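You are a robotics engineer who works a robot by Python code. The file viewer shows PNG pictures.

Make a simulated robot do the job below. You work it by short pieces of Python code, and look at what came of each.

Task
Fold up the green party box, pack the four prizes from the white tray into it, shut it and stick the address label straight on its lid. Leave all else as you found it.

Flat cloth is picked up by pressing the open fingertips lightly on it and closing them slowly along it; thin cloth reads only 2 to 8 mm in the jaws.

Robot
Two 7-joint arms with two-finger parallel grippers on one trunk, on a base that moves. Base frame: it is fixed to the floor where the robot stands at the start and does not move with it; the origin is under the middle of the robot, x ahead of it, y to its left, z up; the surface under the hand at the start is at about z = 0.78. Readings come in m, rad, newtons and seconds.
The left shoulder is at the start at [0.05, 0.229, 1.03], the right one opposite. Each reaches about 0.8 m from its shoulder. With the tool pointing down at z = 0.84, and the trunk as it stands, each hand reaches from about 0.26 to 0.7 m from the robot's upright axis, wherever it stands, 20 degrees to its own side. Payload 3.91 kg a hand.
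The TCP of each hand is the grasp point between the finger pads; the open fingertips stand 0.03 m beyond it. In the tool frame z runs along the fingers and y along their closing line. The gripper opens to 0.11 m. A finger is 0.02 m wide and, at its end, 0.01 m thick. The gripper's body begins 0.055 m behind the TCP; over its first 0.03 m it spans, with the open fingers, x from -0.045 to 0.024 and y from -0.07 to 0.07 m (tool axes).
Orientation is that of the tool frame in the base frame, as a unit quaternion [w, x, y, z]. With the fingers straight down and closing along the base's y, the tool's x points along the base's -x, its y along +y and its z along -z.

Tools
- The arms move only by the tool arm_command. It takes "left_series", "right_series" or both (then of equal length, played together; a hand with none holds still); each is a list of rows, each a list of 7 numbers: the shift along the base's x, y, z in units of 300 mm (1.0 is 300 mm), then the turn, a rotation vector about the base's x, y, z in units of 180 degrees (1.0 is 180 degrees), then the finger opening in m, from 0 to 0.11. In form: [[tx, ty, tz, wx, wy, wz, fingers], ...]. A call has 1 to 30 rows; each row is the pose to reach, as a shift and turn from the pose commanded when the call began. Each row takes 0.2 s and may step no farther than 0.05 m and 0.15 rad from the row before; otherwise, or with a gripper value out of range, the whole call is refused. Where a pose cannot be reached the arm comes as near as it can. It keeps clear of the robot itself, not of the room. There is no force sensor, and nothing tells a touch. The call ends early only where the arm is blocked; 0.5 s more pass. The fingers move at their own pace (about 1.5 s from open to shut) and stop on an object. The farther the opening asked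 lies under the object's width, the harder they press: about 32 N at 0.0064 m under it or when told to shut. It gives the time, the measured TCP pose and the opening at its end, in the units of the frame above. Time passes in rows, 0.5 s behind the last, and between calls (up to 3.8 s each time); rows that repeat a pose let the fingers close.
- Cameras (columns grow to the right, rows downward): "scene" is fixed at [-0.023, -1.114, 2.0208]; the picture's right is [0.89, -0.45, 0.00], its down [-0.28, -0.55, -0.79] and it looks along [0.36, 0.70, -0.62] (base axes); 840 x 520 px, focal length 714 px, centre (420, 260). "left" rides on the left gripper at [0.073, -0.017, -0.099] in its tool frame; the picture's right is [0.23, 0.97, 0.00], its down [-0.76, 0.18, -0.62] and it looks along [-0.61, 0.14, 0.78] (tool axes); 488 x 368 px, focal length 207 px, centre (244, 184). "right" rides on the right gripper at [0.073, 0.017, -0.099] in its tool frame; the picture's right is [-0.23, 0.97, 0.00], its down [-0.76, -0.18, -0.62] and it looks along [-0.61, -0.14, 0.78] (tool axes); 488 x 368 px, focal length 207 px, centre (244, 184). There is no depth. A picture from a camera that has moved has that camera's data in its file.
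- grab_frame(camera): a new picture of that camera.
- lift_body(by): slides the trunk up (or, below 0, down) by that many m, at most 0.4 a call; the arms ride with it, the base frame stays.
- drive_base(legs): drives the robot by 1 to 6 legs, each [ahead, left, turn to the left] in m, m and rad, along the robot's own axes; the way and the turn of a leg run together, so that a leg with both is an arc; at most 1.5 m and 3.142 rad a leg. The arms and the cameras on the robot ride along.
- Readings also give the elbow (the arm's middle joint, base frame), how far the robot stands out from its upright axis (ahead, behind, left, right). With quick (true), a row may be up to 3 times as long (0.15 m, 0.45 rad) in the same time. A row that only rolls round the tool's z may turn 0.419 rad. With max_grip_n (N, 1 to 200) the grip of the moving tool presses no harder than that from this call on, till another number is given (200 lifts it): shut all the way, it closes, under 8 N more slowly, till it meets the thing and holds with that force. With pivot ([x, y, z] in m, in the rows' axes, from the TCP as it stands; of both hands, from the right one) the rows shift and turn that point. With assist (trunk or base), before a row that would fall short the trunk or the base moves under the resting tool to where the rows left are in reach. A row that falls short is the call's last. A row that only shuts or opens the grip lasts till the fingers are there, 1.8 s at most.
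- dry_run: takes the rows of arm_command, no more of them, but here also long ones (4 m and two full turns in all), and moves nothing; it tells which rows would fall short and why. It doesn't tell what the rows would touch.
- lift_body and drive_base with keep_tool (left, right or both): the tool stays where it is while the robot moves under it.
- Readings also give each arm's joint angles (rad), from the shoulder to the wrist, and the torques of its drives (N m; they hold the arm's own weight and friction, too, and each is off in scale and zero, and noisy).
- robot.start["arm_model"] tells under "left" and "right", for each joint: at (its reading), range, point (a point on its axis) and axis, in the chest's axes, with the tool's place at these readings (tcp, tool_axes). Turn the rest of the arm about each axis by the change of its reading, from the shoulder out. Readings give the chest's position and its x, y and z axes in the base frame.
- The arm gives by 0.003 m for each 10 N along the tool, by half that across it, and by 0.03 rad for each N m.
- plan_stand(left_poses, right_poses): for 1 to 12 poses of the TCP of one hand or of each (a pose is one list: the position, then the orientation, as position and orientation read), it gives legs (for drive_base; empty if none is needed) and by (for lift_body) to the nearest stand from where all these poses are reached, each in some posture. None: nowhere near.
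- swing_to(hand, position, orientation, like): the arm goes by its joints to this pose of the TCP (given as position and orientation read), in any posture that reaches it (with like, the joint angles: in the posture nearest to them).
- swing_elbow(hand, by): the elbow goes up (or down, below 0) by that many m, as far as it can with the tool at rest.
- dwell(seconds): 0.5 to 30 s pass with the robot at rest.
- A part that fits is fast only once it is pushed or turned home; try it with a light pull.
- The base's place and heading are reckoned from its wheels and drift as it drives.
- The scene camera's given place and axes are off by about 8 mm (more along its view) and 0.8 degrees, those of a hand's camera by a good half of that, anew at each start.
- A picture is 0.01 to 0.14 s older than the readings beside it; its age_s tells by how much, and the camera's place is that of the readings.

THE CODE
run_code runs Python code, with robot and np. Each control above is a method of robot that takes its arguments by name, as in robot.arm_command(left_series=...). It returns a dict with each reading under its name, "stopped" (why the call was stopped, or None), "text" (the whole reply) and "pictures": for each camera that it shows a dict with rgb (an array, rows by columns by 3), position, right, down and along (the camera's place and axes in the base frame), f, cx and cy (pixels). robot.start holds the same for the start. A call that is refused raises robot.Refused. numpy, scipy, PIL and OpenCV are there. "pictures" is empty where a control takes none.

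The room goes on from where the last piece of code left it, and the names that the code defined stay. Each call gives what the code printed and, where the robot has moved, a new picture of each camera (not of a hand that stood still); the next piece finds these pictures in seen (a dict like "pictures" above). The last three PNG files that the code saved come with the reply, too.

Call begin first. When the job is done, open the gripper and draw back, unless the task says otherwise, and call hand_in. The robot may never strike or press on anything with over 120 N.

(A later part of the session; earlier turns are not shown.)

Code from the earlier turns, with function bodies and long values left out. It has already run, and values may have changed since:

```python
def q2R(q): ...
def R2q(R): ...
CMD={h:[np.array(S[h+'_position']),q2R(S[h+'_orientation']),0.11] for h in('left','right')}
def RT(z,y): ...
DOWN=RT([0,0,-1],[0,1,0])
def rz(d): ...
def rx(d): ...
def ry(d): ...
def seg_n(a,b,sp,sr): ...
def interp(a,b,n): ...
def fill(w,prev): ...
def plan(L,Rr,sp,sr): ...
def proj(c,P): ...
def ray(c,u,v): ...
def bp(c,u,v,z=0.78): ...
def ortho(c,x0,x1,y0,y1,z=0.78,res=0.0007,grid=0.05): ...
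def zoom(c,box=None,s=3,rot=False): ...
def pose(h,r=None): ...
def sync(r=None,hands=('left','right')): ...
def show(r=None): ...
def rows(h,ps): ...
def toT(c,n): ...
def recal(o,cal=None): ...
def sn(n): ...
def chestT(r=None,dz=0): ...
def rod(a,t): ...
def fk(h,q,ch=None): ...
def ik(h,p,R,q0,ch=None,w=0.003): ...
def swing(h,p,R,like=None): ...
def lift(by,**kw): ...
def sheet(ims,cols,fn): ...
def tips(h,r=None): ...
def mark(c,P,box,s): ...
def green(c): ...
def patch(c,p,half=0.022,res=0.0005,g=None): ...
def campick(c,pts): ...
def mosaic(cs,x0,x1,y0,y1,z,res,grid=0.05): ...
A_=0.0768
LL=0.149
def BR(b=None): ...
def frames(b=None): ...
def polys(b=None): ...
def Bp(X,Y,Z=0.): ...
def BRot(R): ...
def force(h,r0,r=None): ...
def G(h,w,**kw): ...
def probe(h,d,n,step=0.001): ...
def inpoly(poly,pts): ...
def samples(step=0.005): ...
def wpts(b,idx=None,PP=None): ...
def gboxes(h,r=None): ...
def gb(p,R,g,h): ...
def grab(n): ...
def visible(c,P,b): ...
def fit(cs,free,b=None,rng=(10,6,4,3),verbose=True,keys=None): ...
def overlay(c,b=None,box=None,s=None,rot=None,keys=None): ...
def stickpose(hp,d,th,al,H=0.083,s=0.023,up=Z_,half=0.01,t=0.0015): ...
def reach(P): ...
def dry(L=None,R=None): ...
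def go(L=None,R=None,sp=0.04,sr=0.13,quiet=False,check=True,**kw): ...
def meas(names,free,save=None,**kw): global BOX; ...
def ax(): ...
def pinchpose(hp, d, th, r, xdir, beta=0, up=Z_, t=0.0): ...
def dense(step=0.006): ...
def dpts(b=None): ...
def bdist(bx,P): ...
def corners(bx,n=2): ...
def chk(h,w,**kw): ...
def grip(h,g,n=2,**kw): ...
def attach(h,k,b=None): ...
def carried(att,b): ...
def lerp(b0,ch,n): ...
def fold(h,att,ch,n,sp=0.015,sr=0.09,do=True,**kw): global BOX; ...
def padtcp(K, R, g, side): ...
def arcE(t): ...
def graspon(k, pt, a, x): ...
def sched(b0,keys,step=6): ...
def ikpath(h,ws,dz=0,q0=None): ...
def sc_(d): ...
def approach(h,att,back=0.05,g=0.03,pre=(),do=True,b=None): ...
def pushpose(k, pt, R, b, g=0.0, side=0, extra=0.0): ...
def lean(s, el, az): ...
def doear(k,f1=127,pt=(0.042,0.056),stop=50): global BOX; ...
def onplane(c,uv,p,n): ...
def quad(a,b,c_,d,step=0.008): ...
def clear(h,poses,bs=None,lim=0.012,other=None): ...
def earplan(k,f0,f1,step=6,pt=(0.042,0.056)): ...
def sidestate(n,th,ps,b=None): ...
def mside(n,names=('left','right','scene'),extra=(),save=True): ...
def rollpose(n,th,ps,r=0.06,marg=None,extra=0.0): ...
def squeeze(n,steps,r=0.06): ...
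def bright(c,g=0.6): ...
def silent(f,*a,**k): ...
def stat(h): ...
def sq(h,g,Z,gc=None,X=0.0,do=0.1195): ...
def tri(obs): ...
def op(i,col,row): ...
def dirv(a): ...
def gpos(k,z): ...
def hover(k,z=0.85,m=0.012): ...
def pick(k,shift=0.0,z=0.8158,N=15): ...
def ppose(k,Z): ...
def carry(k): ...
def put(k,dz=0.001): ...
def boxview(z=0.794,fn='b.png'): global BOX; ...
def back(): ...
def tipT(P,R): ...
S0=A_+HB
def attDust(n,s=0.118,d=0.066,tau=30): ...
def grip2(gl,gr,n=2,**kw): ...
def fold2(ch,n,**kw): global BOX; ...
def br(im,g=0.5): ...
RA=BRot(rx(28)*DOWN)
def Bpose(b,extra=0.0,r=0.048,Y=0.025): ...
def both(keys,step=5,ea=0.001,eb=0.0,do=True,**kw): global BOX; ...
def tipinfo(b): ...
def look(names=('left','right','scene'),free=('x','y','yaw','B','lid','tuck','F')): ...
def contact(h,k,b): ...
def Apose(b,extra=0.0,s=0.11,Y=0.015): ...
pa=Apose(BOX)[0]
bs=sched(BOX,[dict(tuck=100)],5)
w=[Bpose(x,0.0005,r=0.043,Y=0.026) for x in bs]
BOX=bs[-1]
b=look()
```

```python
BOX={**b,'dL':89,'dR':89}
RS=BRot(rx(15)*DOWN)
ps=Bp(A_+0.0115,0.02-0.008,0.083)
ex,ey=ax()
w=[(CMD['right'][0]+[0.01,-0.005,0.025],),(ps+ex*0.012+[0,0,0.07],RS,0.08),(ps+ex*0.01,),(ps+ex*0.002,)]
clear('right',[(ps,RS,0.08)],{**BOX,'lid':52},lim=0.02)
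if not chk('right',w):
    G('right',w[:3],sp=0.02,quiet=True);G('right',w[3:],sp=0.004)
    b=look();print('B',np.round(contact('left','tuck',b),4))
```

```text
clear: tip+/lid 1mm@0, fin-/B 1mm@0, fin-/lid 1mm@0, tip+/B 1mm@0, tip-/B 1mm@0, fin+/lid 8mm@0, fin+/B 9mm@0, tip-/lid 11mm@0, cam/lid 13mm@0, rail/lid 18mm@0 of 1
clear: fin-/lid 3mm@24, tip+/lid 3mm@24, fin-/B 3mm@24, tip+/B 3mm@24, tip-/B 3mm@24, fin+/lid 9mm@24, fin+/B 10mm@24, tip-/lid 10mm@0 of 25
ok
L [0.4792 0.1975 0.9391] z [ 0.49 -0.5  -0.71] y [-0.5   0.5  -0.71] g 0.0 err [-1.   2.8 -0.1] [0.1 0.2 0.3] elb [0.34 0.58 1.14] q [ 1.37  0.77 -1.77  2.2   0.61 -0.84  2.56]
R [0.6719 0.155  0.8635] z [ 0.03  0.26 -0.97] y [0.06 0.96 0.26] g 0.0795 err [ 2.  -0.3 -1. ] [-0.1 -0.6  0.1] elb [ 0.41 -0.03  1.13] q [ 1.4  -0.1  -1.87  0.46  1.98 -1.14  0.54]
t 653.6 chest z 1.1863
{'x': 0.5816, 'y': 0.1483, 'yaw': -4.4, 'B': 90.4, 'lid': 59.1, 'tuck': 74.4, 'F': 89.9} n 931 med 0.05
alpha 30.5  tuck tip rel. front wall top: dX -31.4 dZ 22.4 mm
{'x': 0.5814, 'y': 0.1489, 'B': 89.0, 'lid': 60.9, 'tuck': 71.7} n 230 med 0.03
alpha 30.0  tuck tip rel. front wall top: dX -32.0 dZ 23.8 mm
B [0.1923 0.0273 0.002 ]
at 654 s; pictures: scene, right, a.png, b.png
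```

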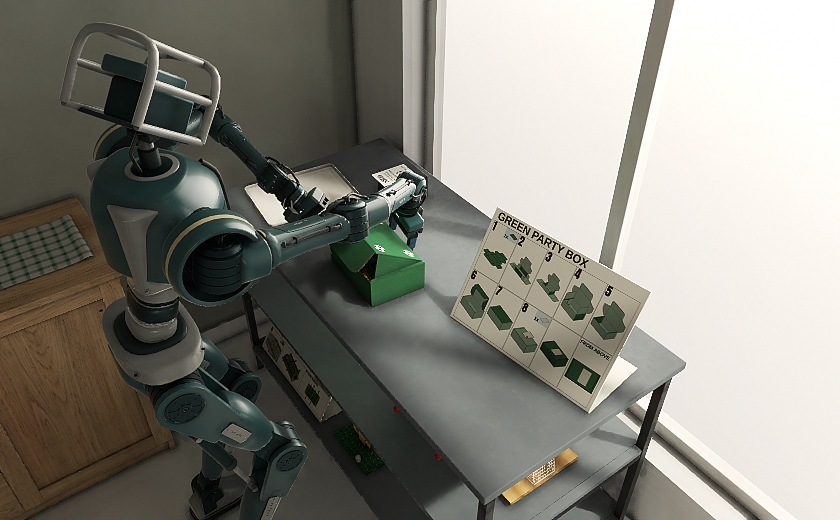

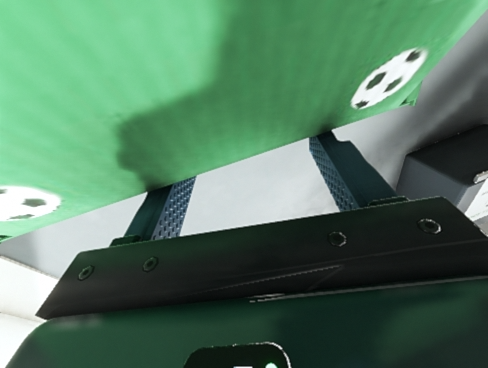

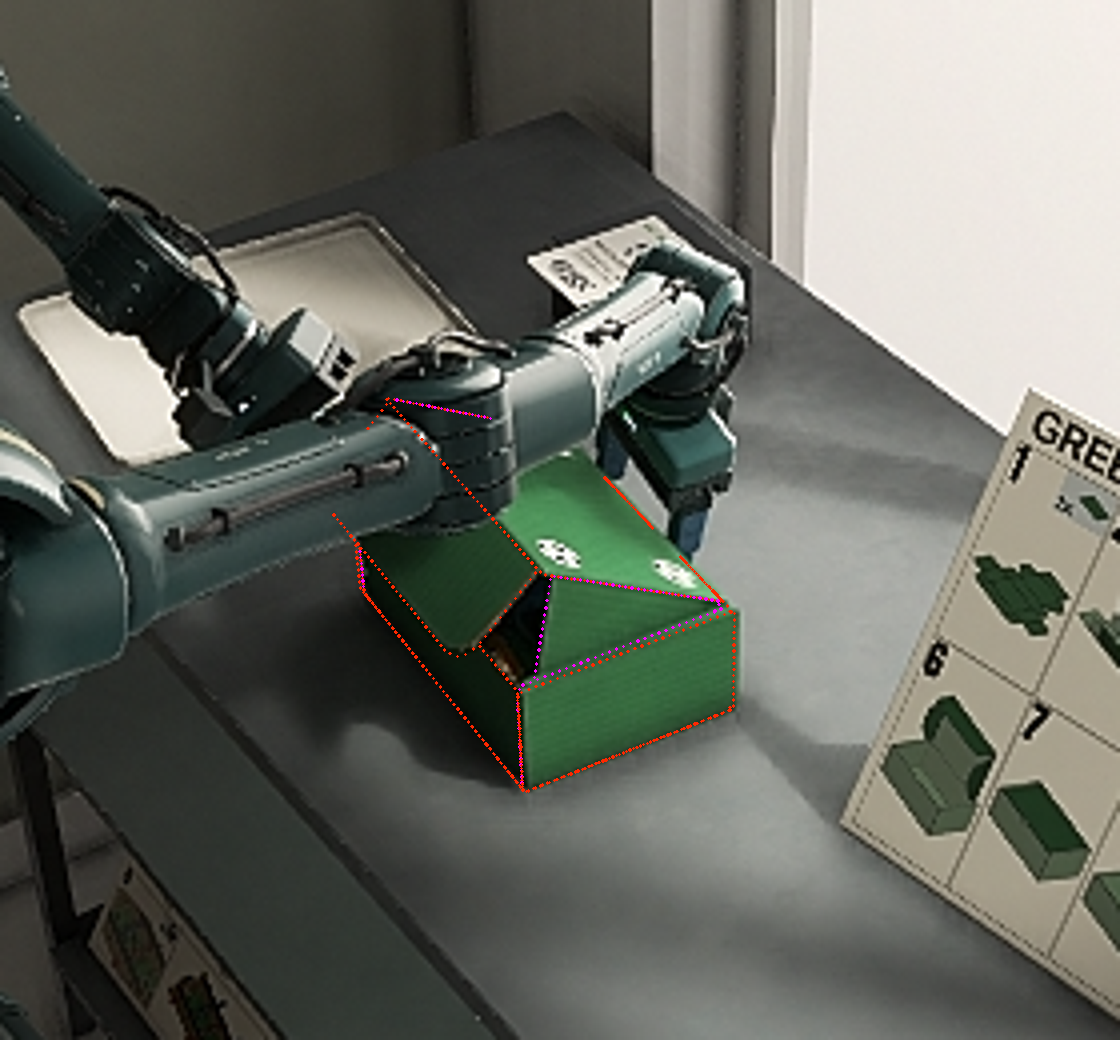

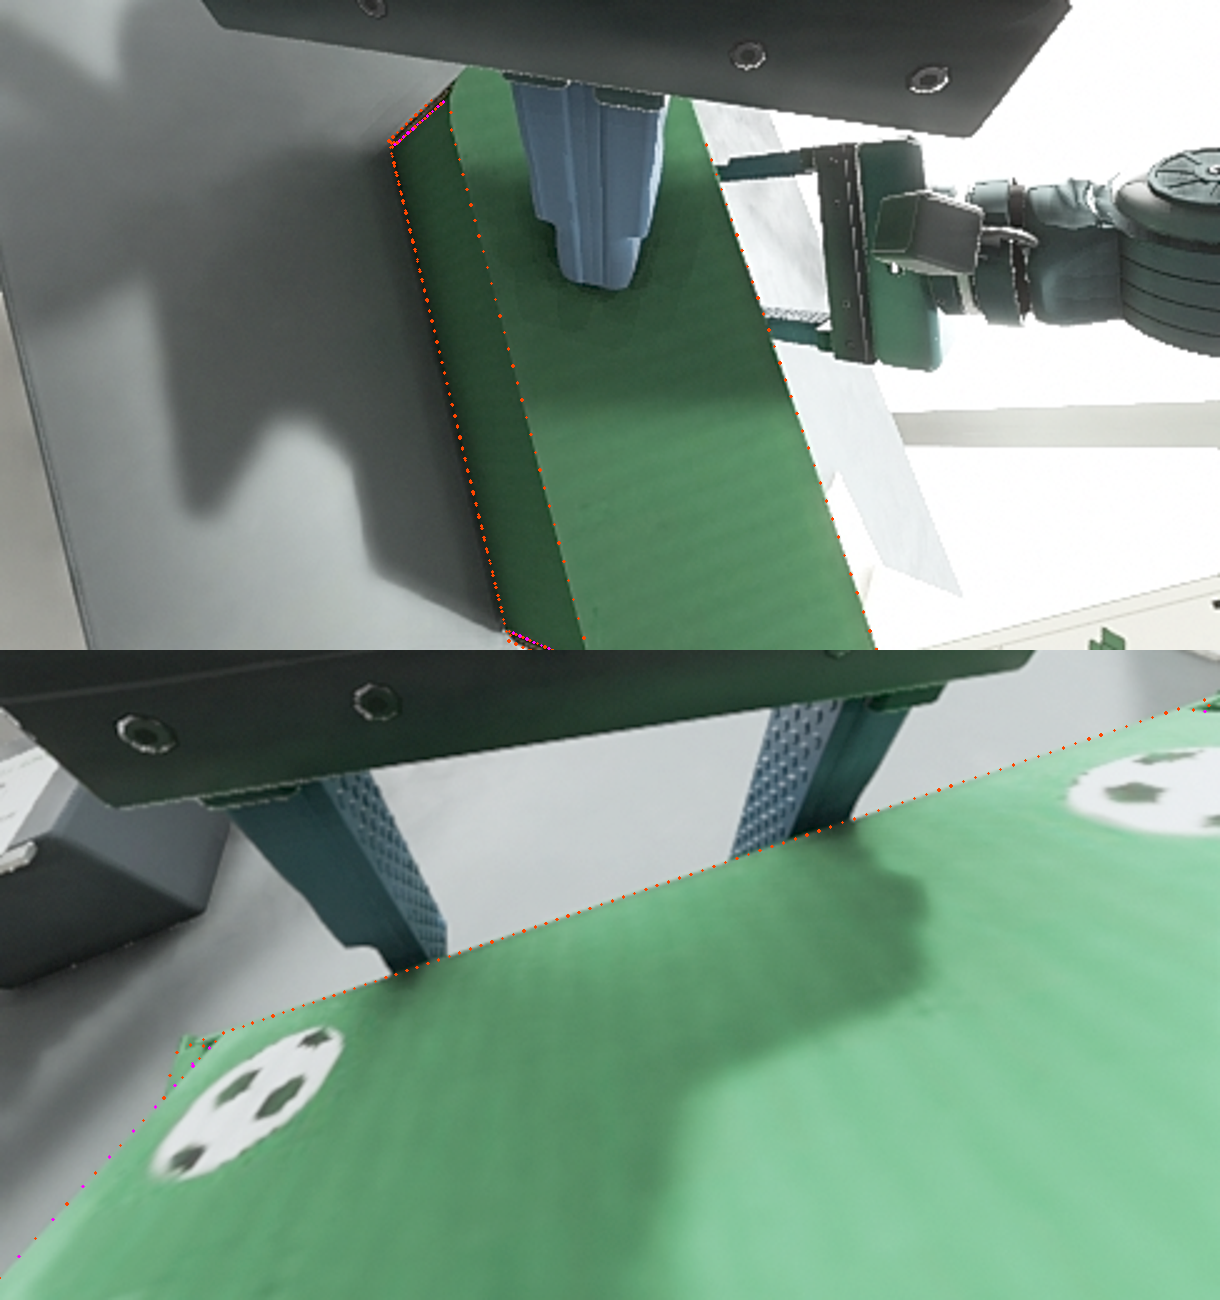

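```python
BOX={**b,'dL':89,'dR':89,'tuck':73}
def relB(keys,r=0.043,add=(0,0,0),step=4):
    global BOX
    bs=sched(BOX,keys,step);p0=Bpose(BOX,r=r)[0];c=CMD['left'][0].copy()
    w=[(c+Bpose(x,r=r)[0]-p0+np.array(add)*(i+1)/len(bs),) for i,x in enumerate(bs)]
    print('B moves',np.round(w[-1][0]-c,4))
    clear('left',[(x[0],CMD['left'][1],0.0) for x in w],bs,other=CMD['right']);G('left',w,sp=0.005);BOX=bs[-1]
relB([dict(tuck=92,lid=180-BOX['B']-34)],add=ex*0.002)
b=look();print('B',np.round(contact('left','tuck',b),4))
```

```text
B moves [ 0.0142 -0.0011 -0.0011]
clear: tip+/tuck 0mm@3, tip-/tuck 0mm@4 of 5
L [0.494  0.1944 0.938 ] z [ 0.49 -0.5  -0.71] y [-0.49  0.51 -0.71] g 0.0 err [-0.4  0.9 -0.2] [ 0.2 -0.   0.1] elb [0.34 0.58 1.14] q [ 1.39  0.75 -1.79  2.15  0.63 -0.8   2.54]
R [0.6719 0.155  0.8635] z [ 0.03  0.26 -0.97] y [0.06 0.96 0.26] g 0.0795 err [ 2.  -0.3 -1. ] [-0.1 -0.6  0.1] elb [ 0.41 -0.03  1.13] q [ 1.39 -0.1  -1.87  0.44  1.98 -1.14  0.53]
t 655.0 chest z 1.1888
{'x': 0.5818, 'y': 0.1489, 'yaw': -4.4, 'B': 90.5, 'lid': 55.9, 'tuck': 90.7, 'F': 89.8} n 929 med 0.03
alpha 33.6  tuck tip rel. front wall top: dX -13.1 dZ 18.0 mm
{'x': 0.5815, 'y': 0.15, 'B': 91.6, 'lid': 54.4, 'tuck': 92.2} n 213 med 0.02
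alpha 34.0  tuck tip rel. front wall top: dX -13.1 dZ 18.0 mm
B [ 0.1899  0.0248 -0.0019]
at 655 s; pictures: scene, left, a.png, b.png
```

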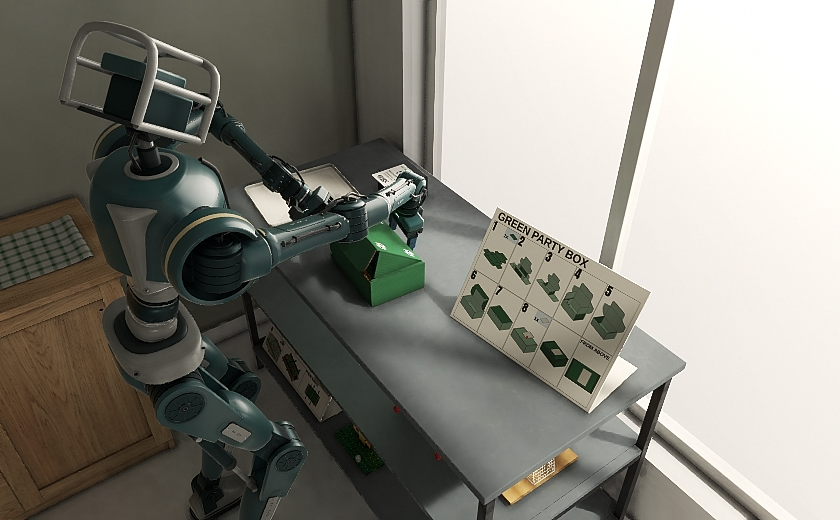

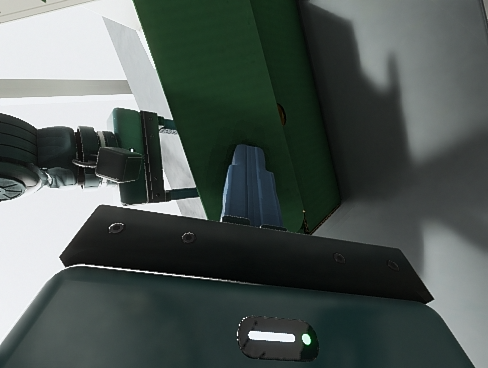

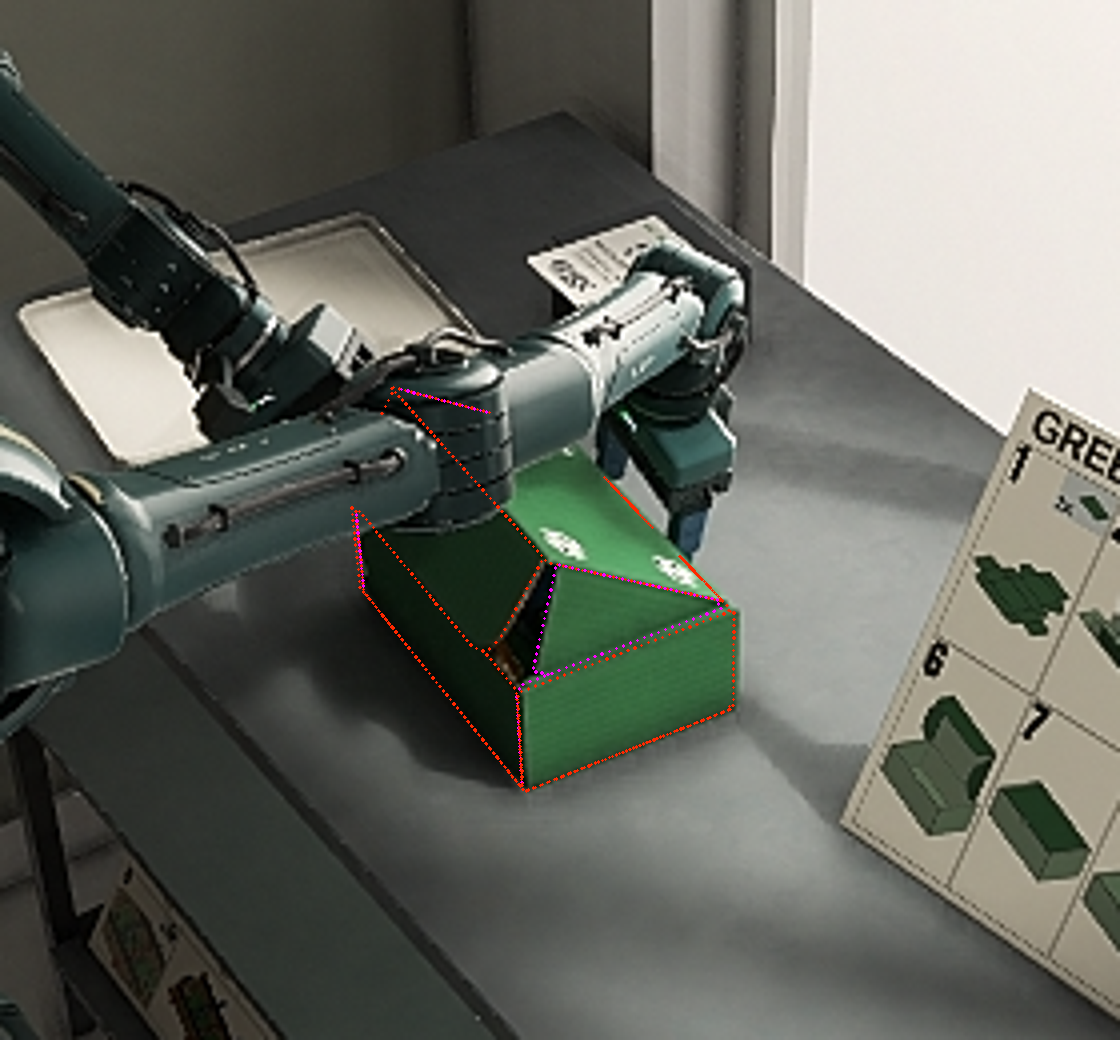

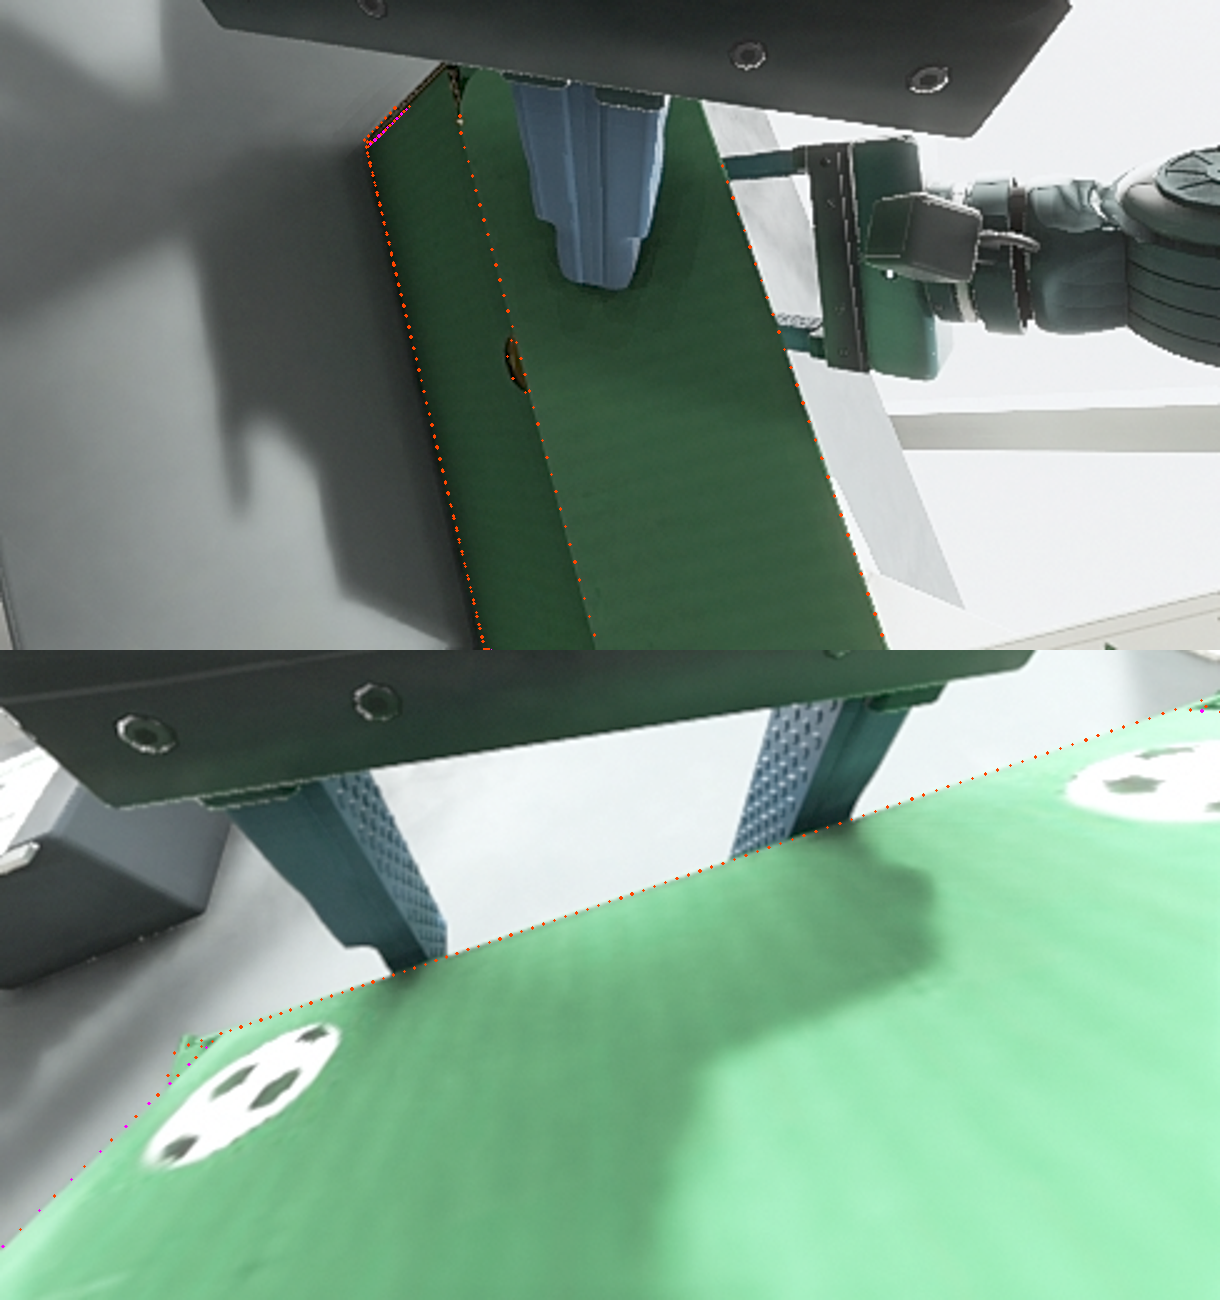

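```python
BOX={**b,'dL':89,'dR':89,'tuck':91}
tipinfo({**BOX,'tuck':107})
relB([dict(tuck=107)],r=0.042)
b=look();print('B',np.round(contact('left','tuck',b),4))
```

```text
alpha 33.6  tuck tip rel. front wall top: dX 6.8 dZ 8.7 mm
B moves [ 0.0067 -0.0005 -0.0059]
clear: tip-/tuck -1mm@3, tip+/tuck 1mm@0 of 4
L [0.4993 0.1944 0.9331] z [ 0.5  -0.51 -0.7 ] y [-0.49  0.5  -0.71] g 0.0 err [-1.8  1.3  0.8] [-0.2 -0.2 -0. ] elb [0.34 0.58 1.14] q [ 1.38  0.75 -1.79  2.12  0.63 -0.77  2.52]
R [0.6719 0.155  0.8635] z [ 0.03  0.26 -0.97] y [0.06 0.96 0.26] g 0.0795 err [ 2.  -0.3 -1. ] [-0.1 -0.6  0.1] elb [ 0.41 -0.03  1.13] q [ 1.39 -0.1  -1.87  0.44  1.98 -1.14  0.53]
t 656.2 chest z 1.1888
{'x': 0.5814, 'y': 0.1489, 'yaw': -4.4, 'B': 90.1, 'lid': 57.2, 'tuck': 102.0, 'F': 90.7} n 975 med 0.03
alpha 32.7  tuck tip rel. front wall top: dX -0.6 dZ 8.6 mm
{'x': 0.581, 'y': 0.1492, 'B': 82.3, 'lid': 66.7, 'tuck': 94.1} n 251 med 0.05
alpha 30.9  tuck tip rel. front wall top: dX 0.8 dZ 7.2 mm
B [ 0.1881  0.025  -0.0029]
at 656 s; pictures: scene, left, a.png, b.png
```

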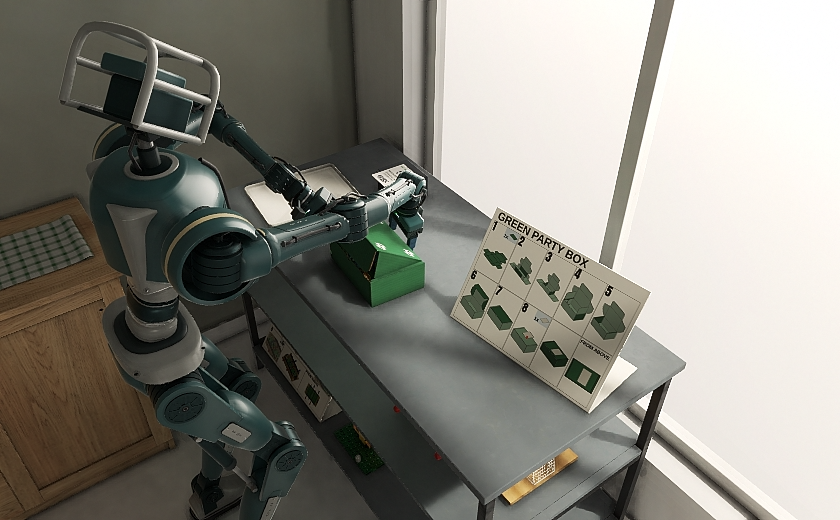

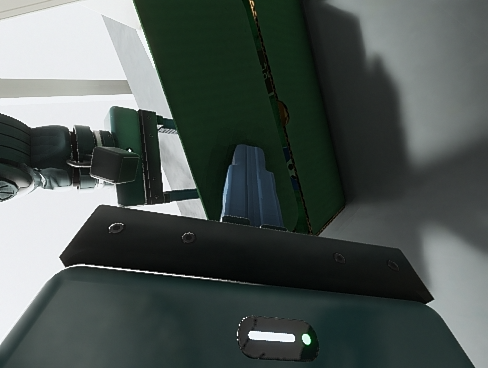

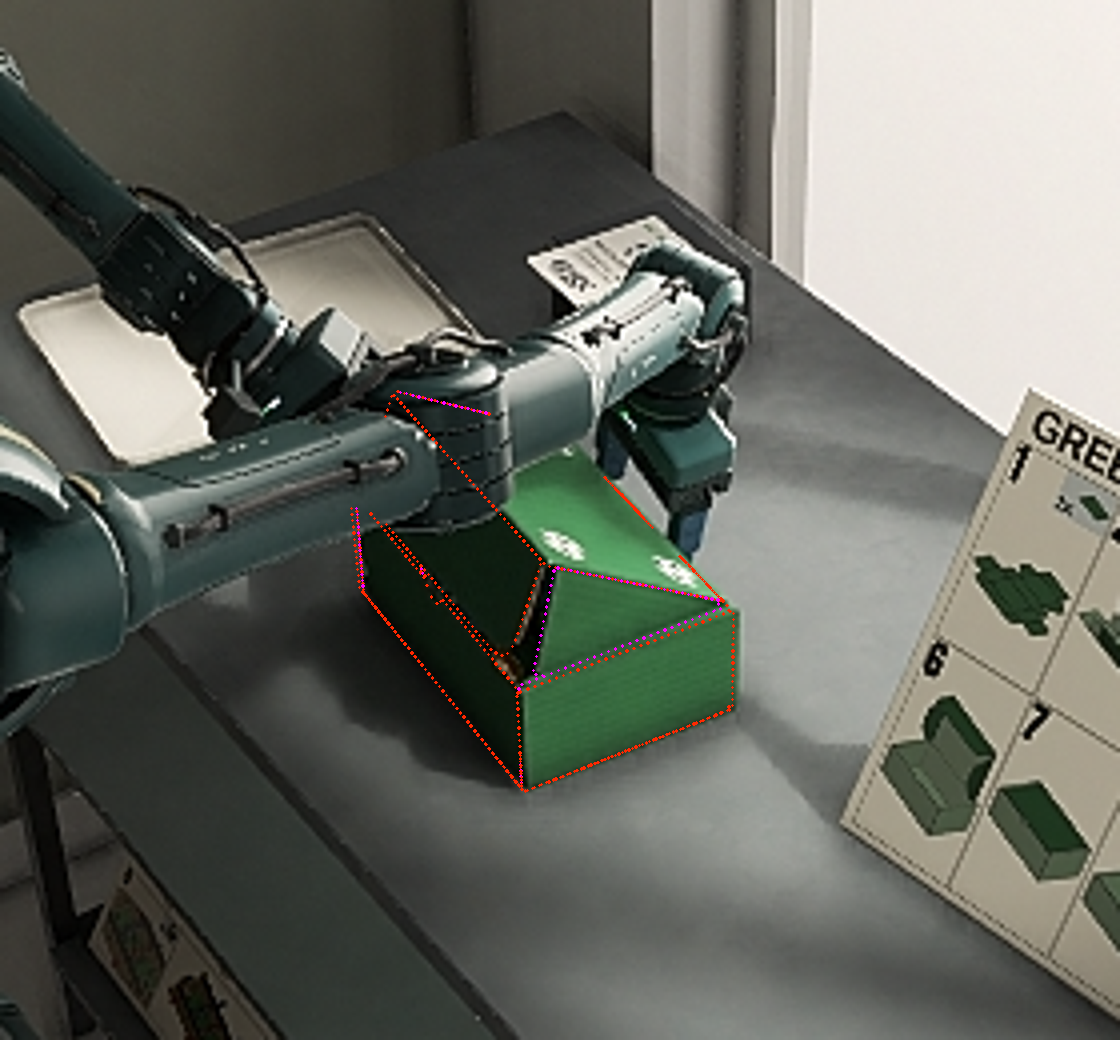

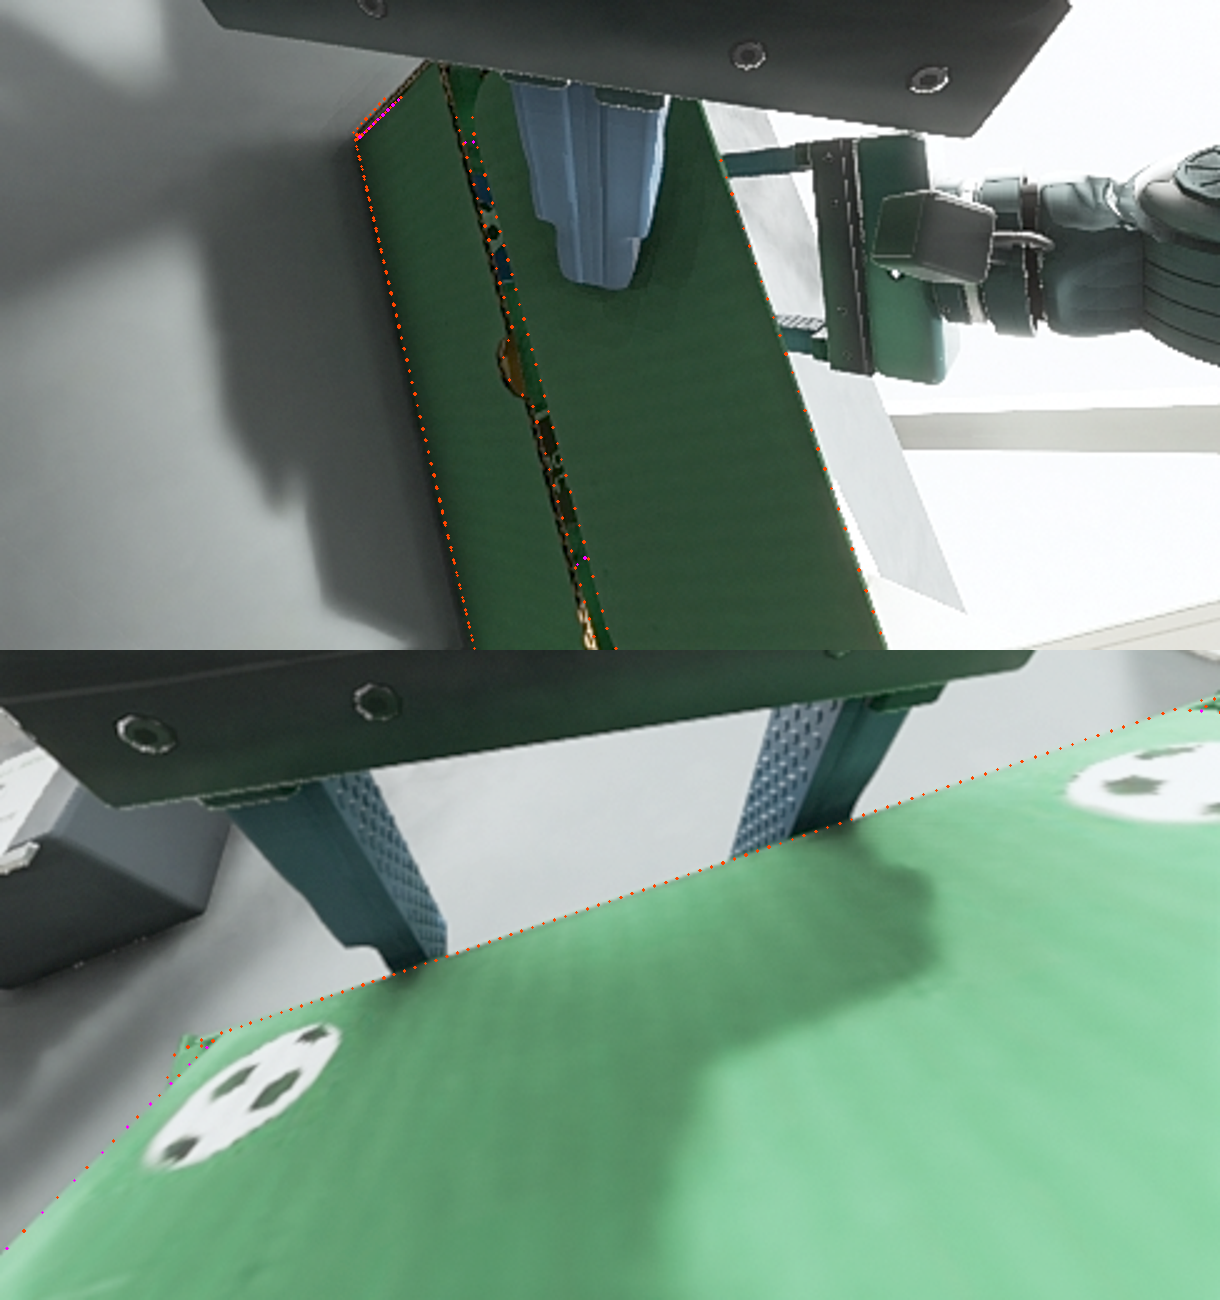

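```python
BOX={**b,'dL':89,'dR':89}
relB([dict(tuck=107.5)],r=0.042,add=[0.0005,0,0.0005])
b=look();print('B',np.round(contact('left','tuck',b),4))
```

```text
B moves [ 0.0031 -0.0002 -0.0014]
clear: tip-/tuck -2mm@1, tip+/tuck -0mm@0 of 2
L [0.5037 0.1944 0.932 ] z [ 0.49 -0.51 -0.71] y [-0.49  0.51 -0.71] g 0.0 err [-0.5  1.6  1.1] [-0.1 -0.  -0.1] elb [0.35 0.58 1.14] q [ 1.38  0.74 -1.79  2.11  0.63 -0.77  2.52]
R [0.6719 0.1549 0.8635] z [ 0.03  0.25 -0.97] y [0.06 0.96 0.26] g 0.0795 err [ 2.  -0.4 -1. ] [-0.2 -0.5  0.1] elb [ 0.41 -0.03  1.13] q [ 1.39 -0.1  -1.87  0.44  1.98 -1.14  0.53]
t 657.1 chest z 1.1888
{'x': 0.5808, 'y': 0.1491, 'yaw': -4.4, 'B': 89.7, 'lid': 57.6, 'tuck': 106.1, 'F': 91.2} n 963 med 0.02
alpha 32.7  tuck tip rel. front wall top: dX 4.7 dZ 6.7 mm
{'x': 0.5805, 'y': 0.1514, 'B': 86.3, 'lid': 61.8, 'tuck': 103.2} n 245 med 0.02
alpha 31.9  tuck tip rel. front wall top: dX 5.8 dZ 5.6 mm
B [ 0.1874  0.0253 -0.0054]
at 657 s; pictures: scene, a.png, b.png
```

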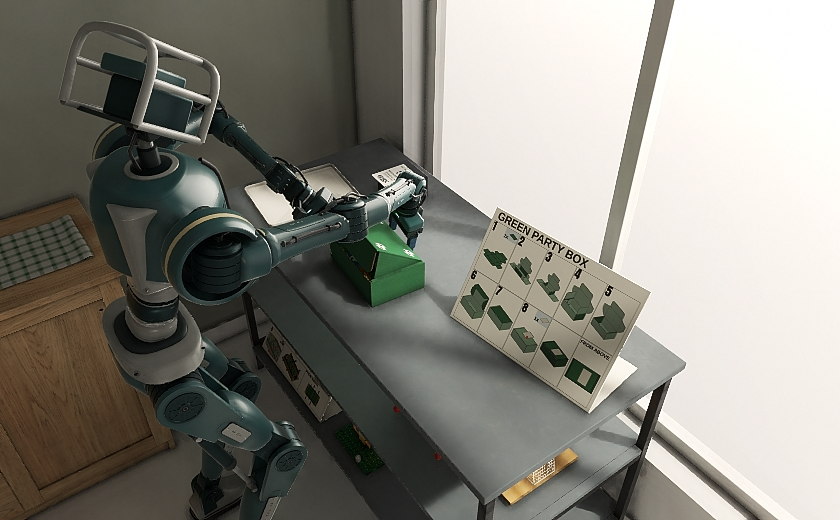

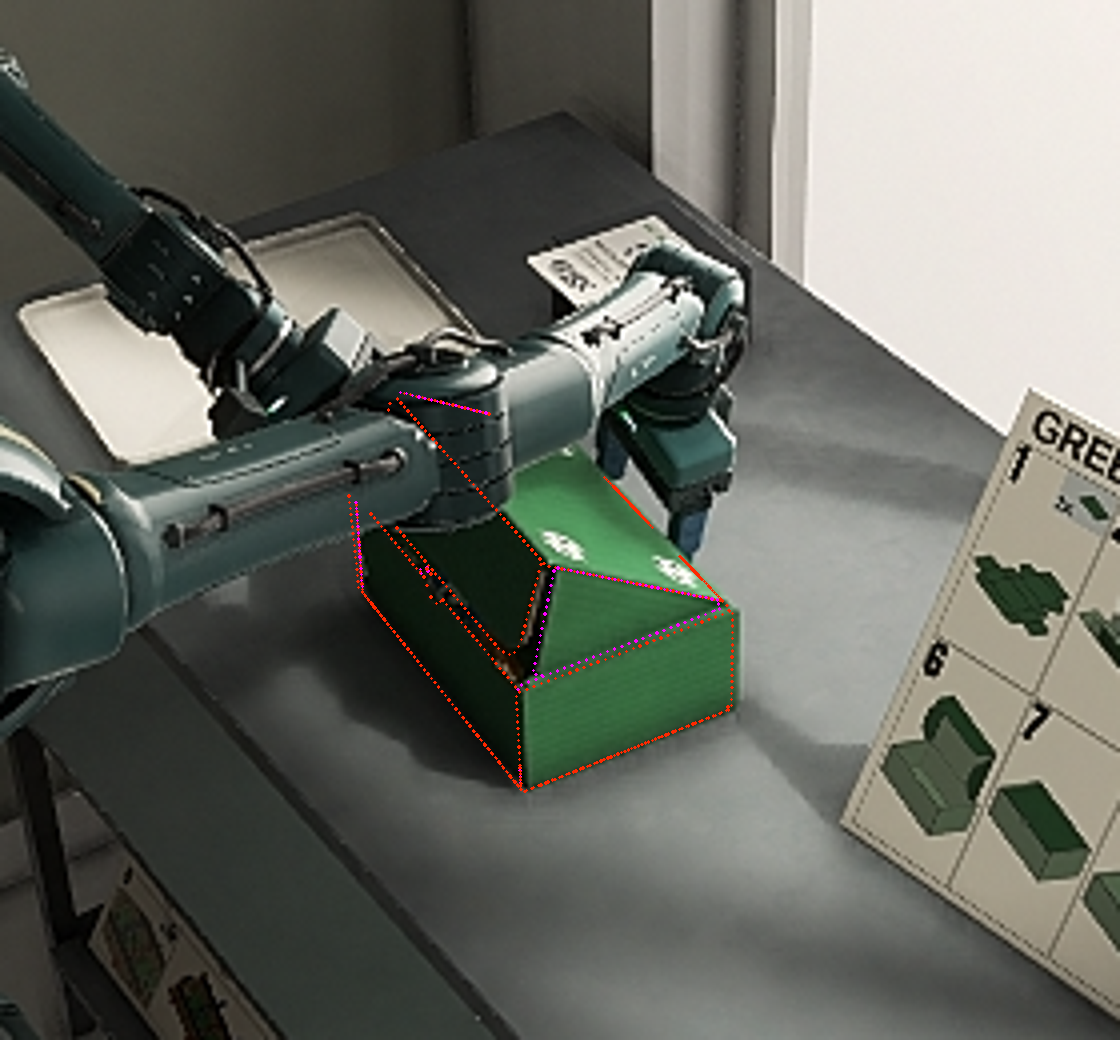

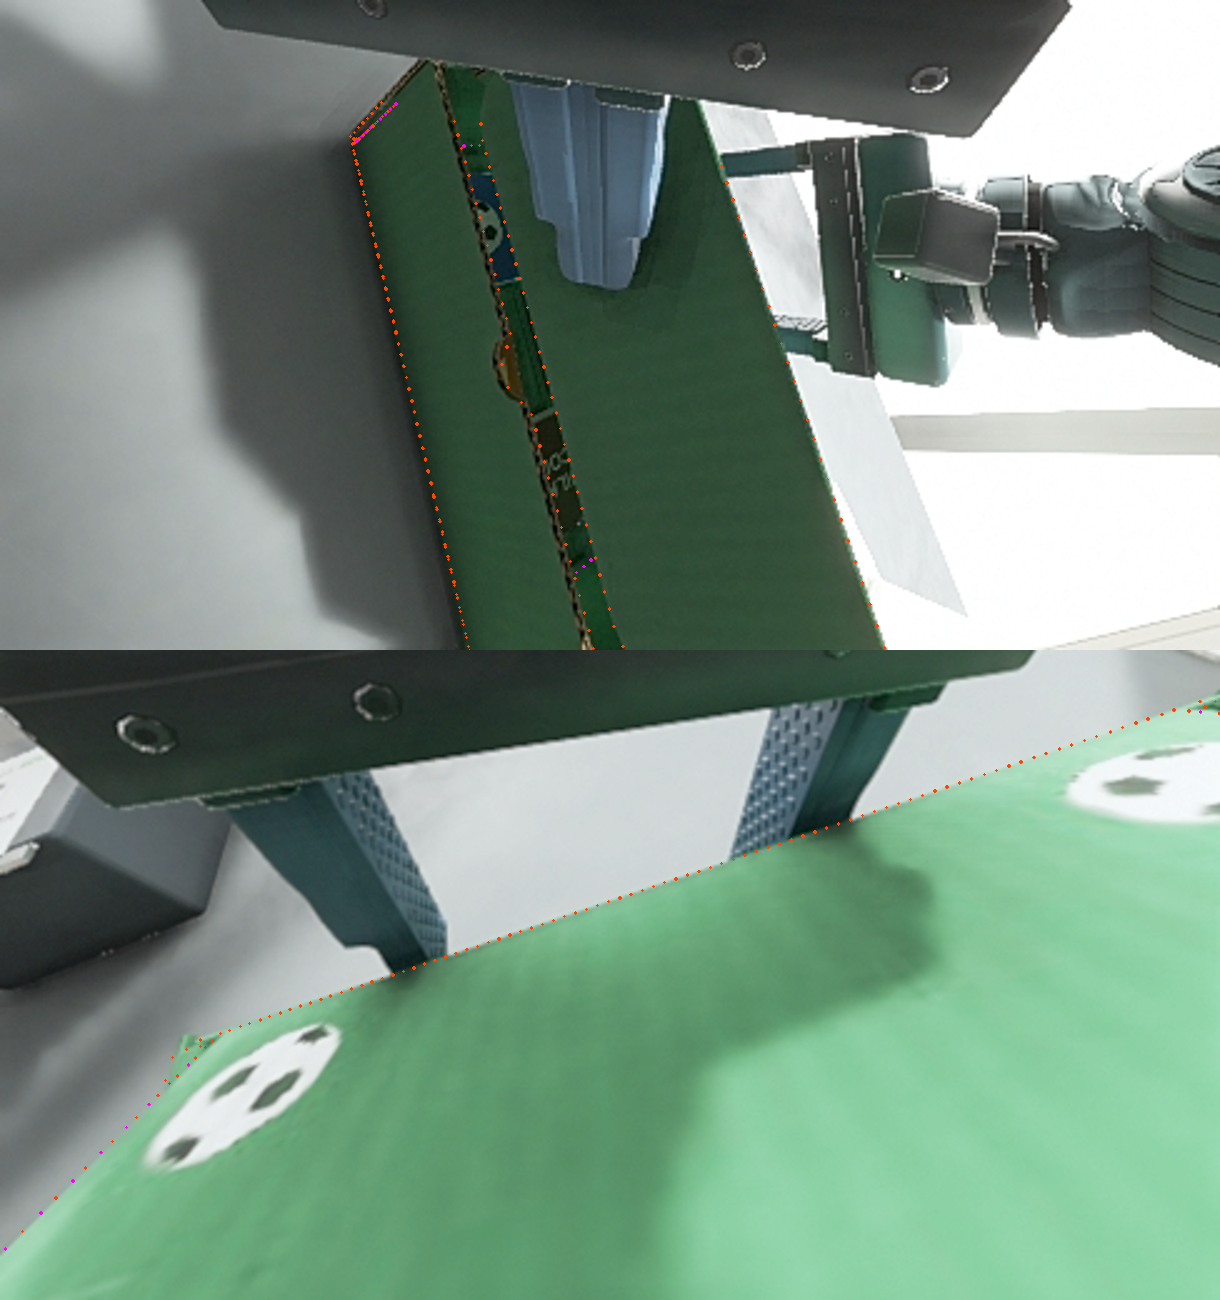

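```python
BOX={**b,'dL':89,'dR':89,'tuck':107}
t={'lid':180-BOX['B']-26.5};tipinfo({**BOX,**t})
relB([t],r=0.04,step=2)
b=look();print('B',np.round(contact('left','tuck',b),4))
```

```text
alpha 26.5  tuck tip rel. front wall top: dX 6.1 dZ -9.4 mm
B moves [-0.005   0.0004 -0.0159]
clear: tip-/tuck -3mm@2, tip+/tuck -0mm@0 of 4
L [0.4977 0.1935 0.9171] z [ 0.5  -0.51 -0.7 ] y [-0.49  0.5  -0.71] g 0.0 err [-1.5  0.2  2.2] [-0.2 -0.2 -0. ] elb [0.35 0.58 1.13] q [ 1.33  0.74 -1.79  2.1   0.58 -0.76  2.53]
R [0.672  0.1548 0.8635] z [ 0.03  0.25 -0.97] y [0.06 0.96 0.26] g 0.0795 err [ 2.1 -0.4 -1. ] [-0.2 -0.5  0.1] elb [ 0.41 -0.03  1.13] q [ 1.39 -0.1  -1.87  0.44  1.98 -1.14  0.53]
t 658.2 chest z 1.1888
{'x': 0.5823, 'y': 0.1478, 'yaw': -4.4, 'B': 90.7, 'lid': 62.3, 'tuck': 106.0, 'F': 90.1} n 980 med 0.04
alpha 27.0  tuck tip rel. front wall top: dX 4.7 dZ -7.9 mm
{'x': 0.5824, 'y': 0.149, 'B': 97.6, 'lid': 53.3, 'tuck': 112.2} n 322 med 0.01
alpha 29.2  tuck tip rel. front wall top: dX 2.7 dZ -4.5 mm
B [ 0.1883  0.0249 -0.0044]
at 658 s; pictures: scene, left, a.png, b.png
```

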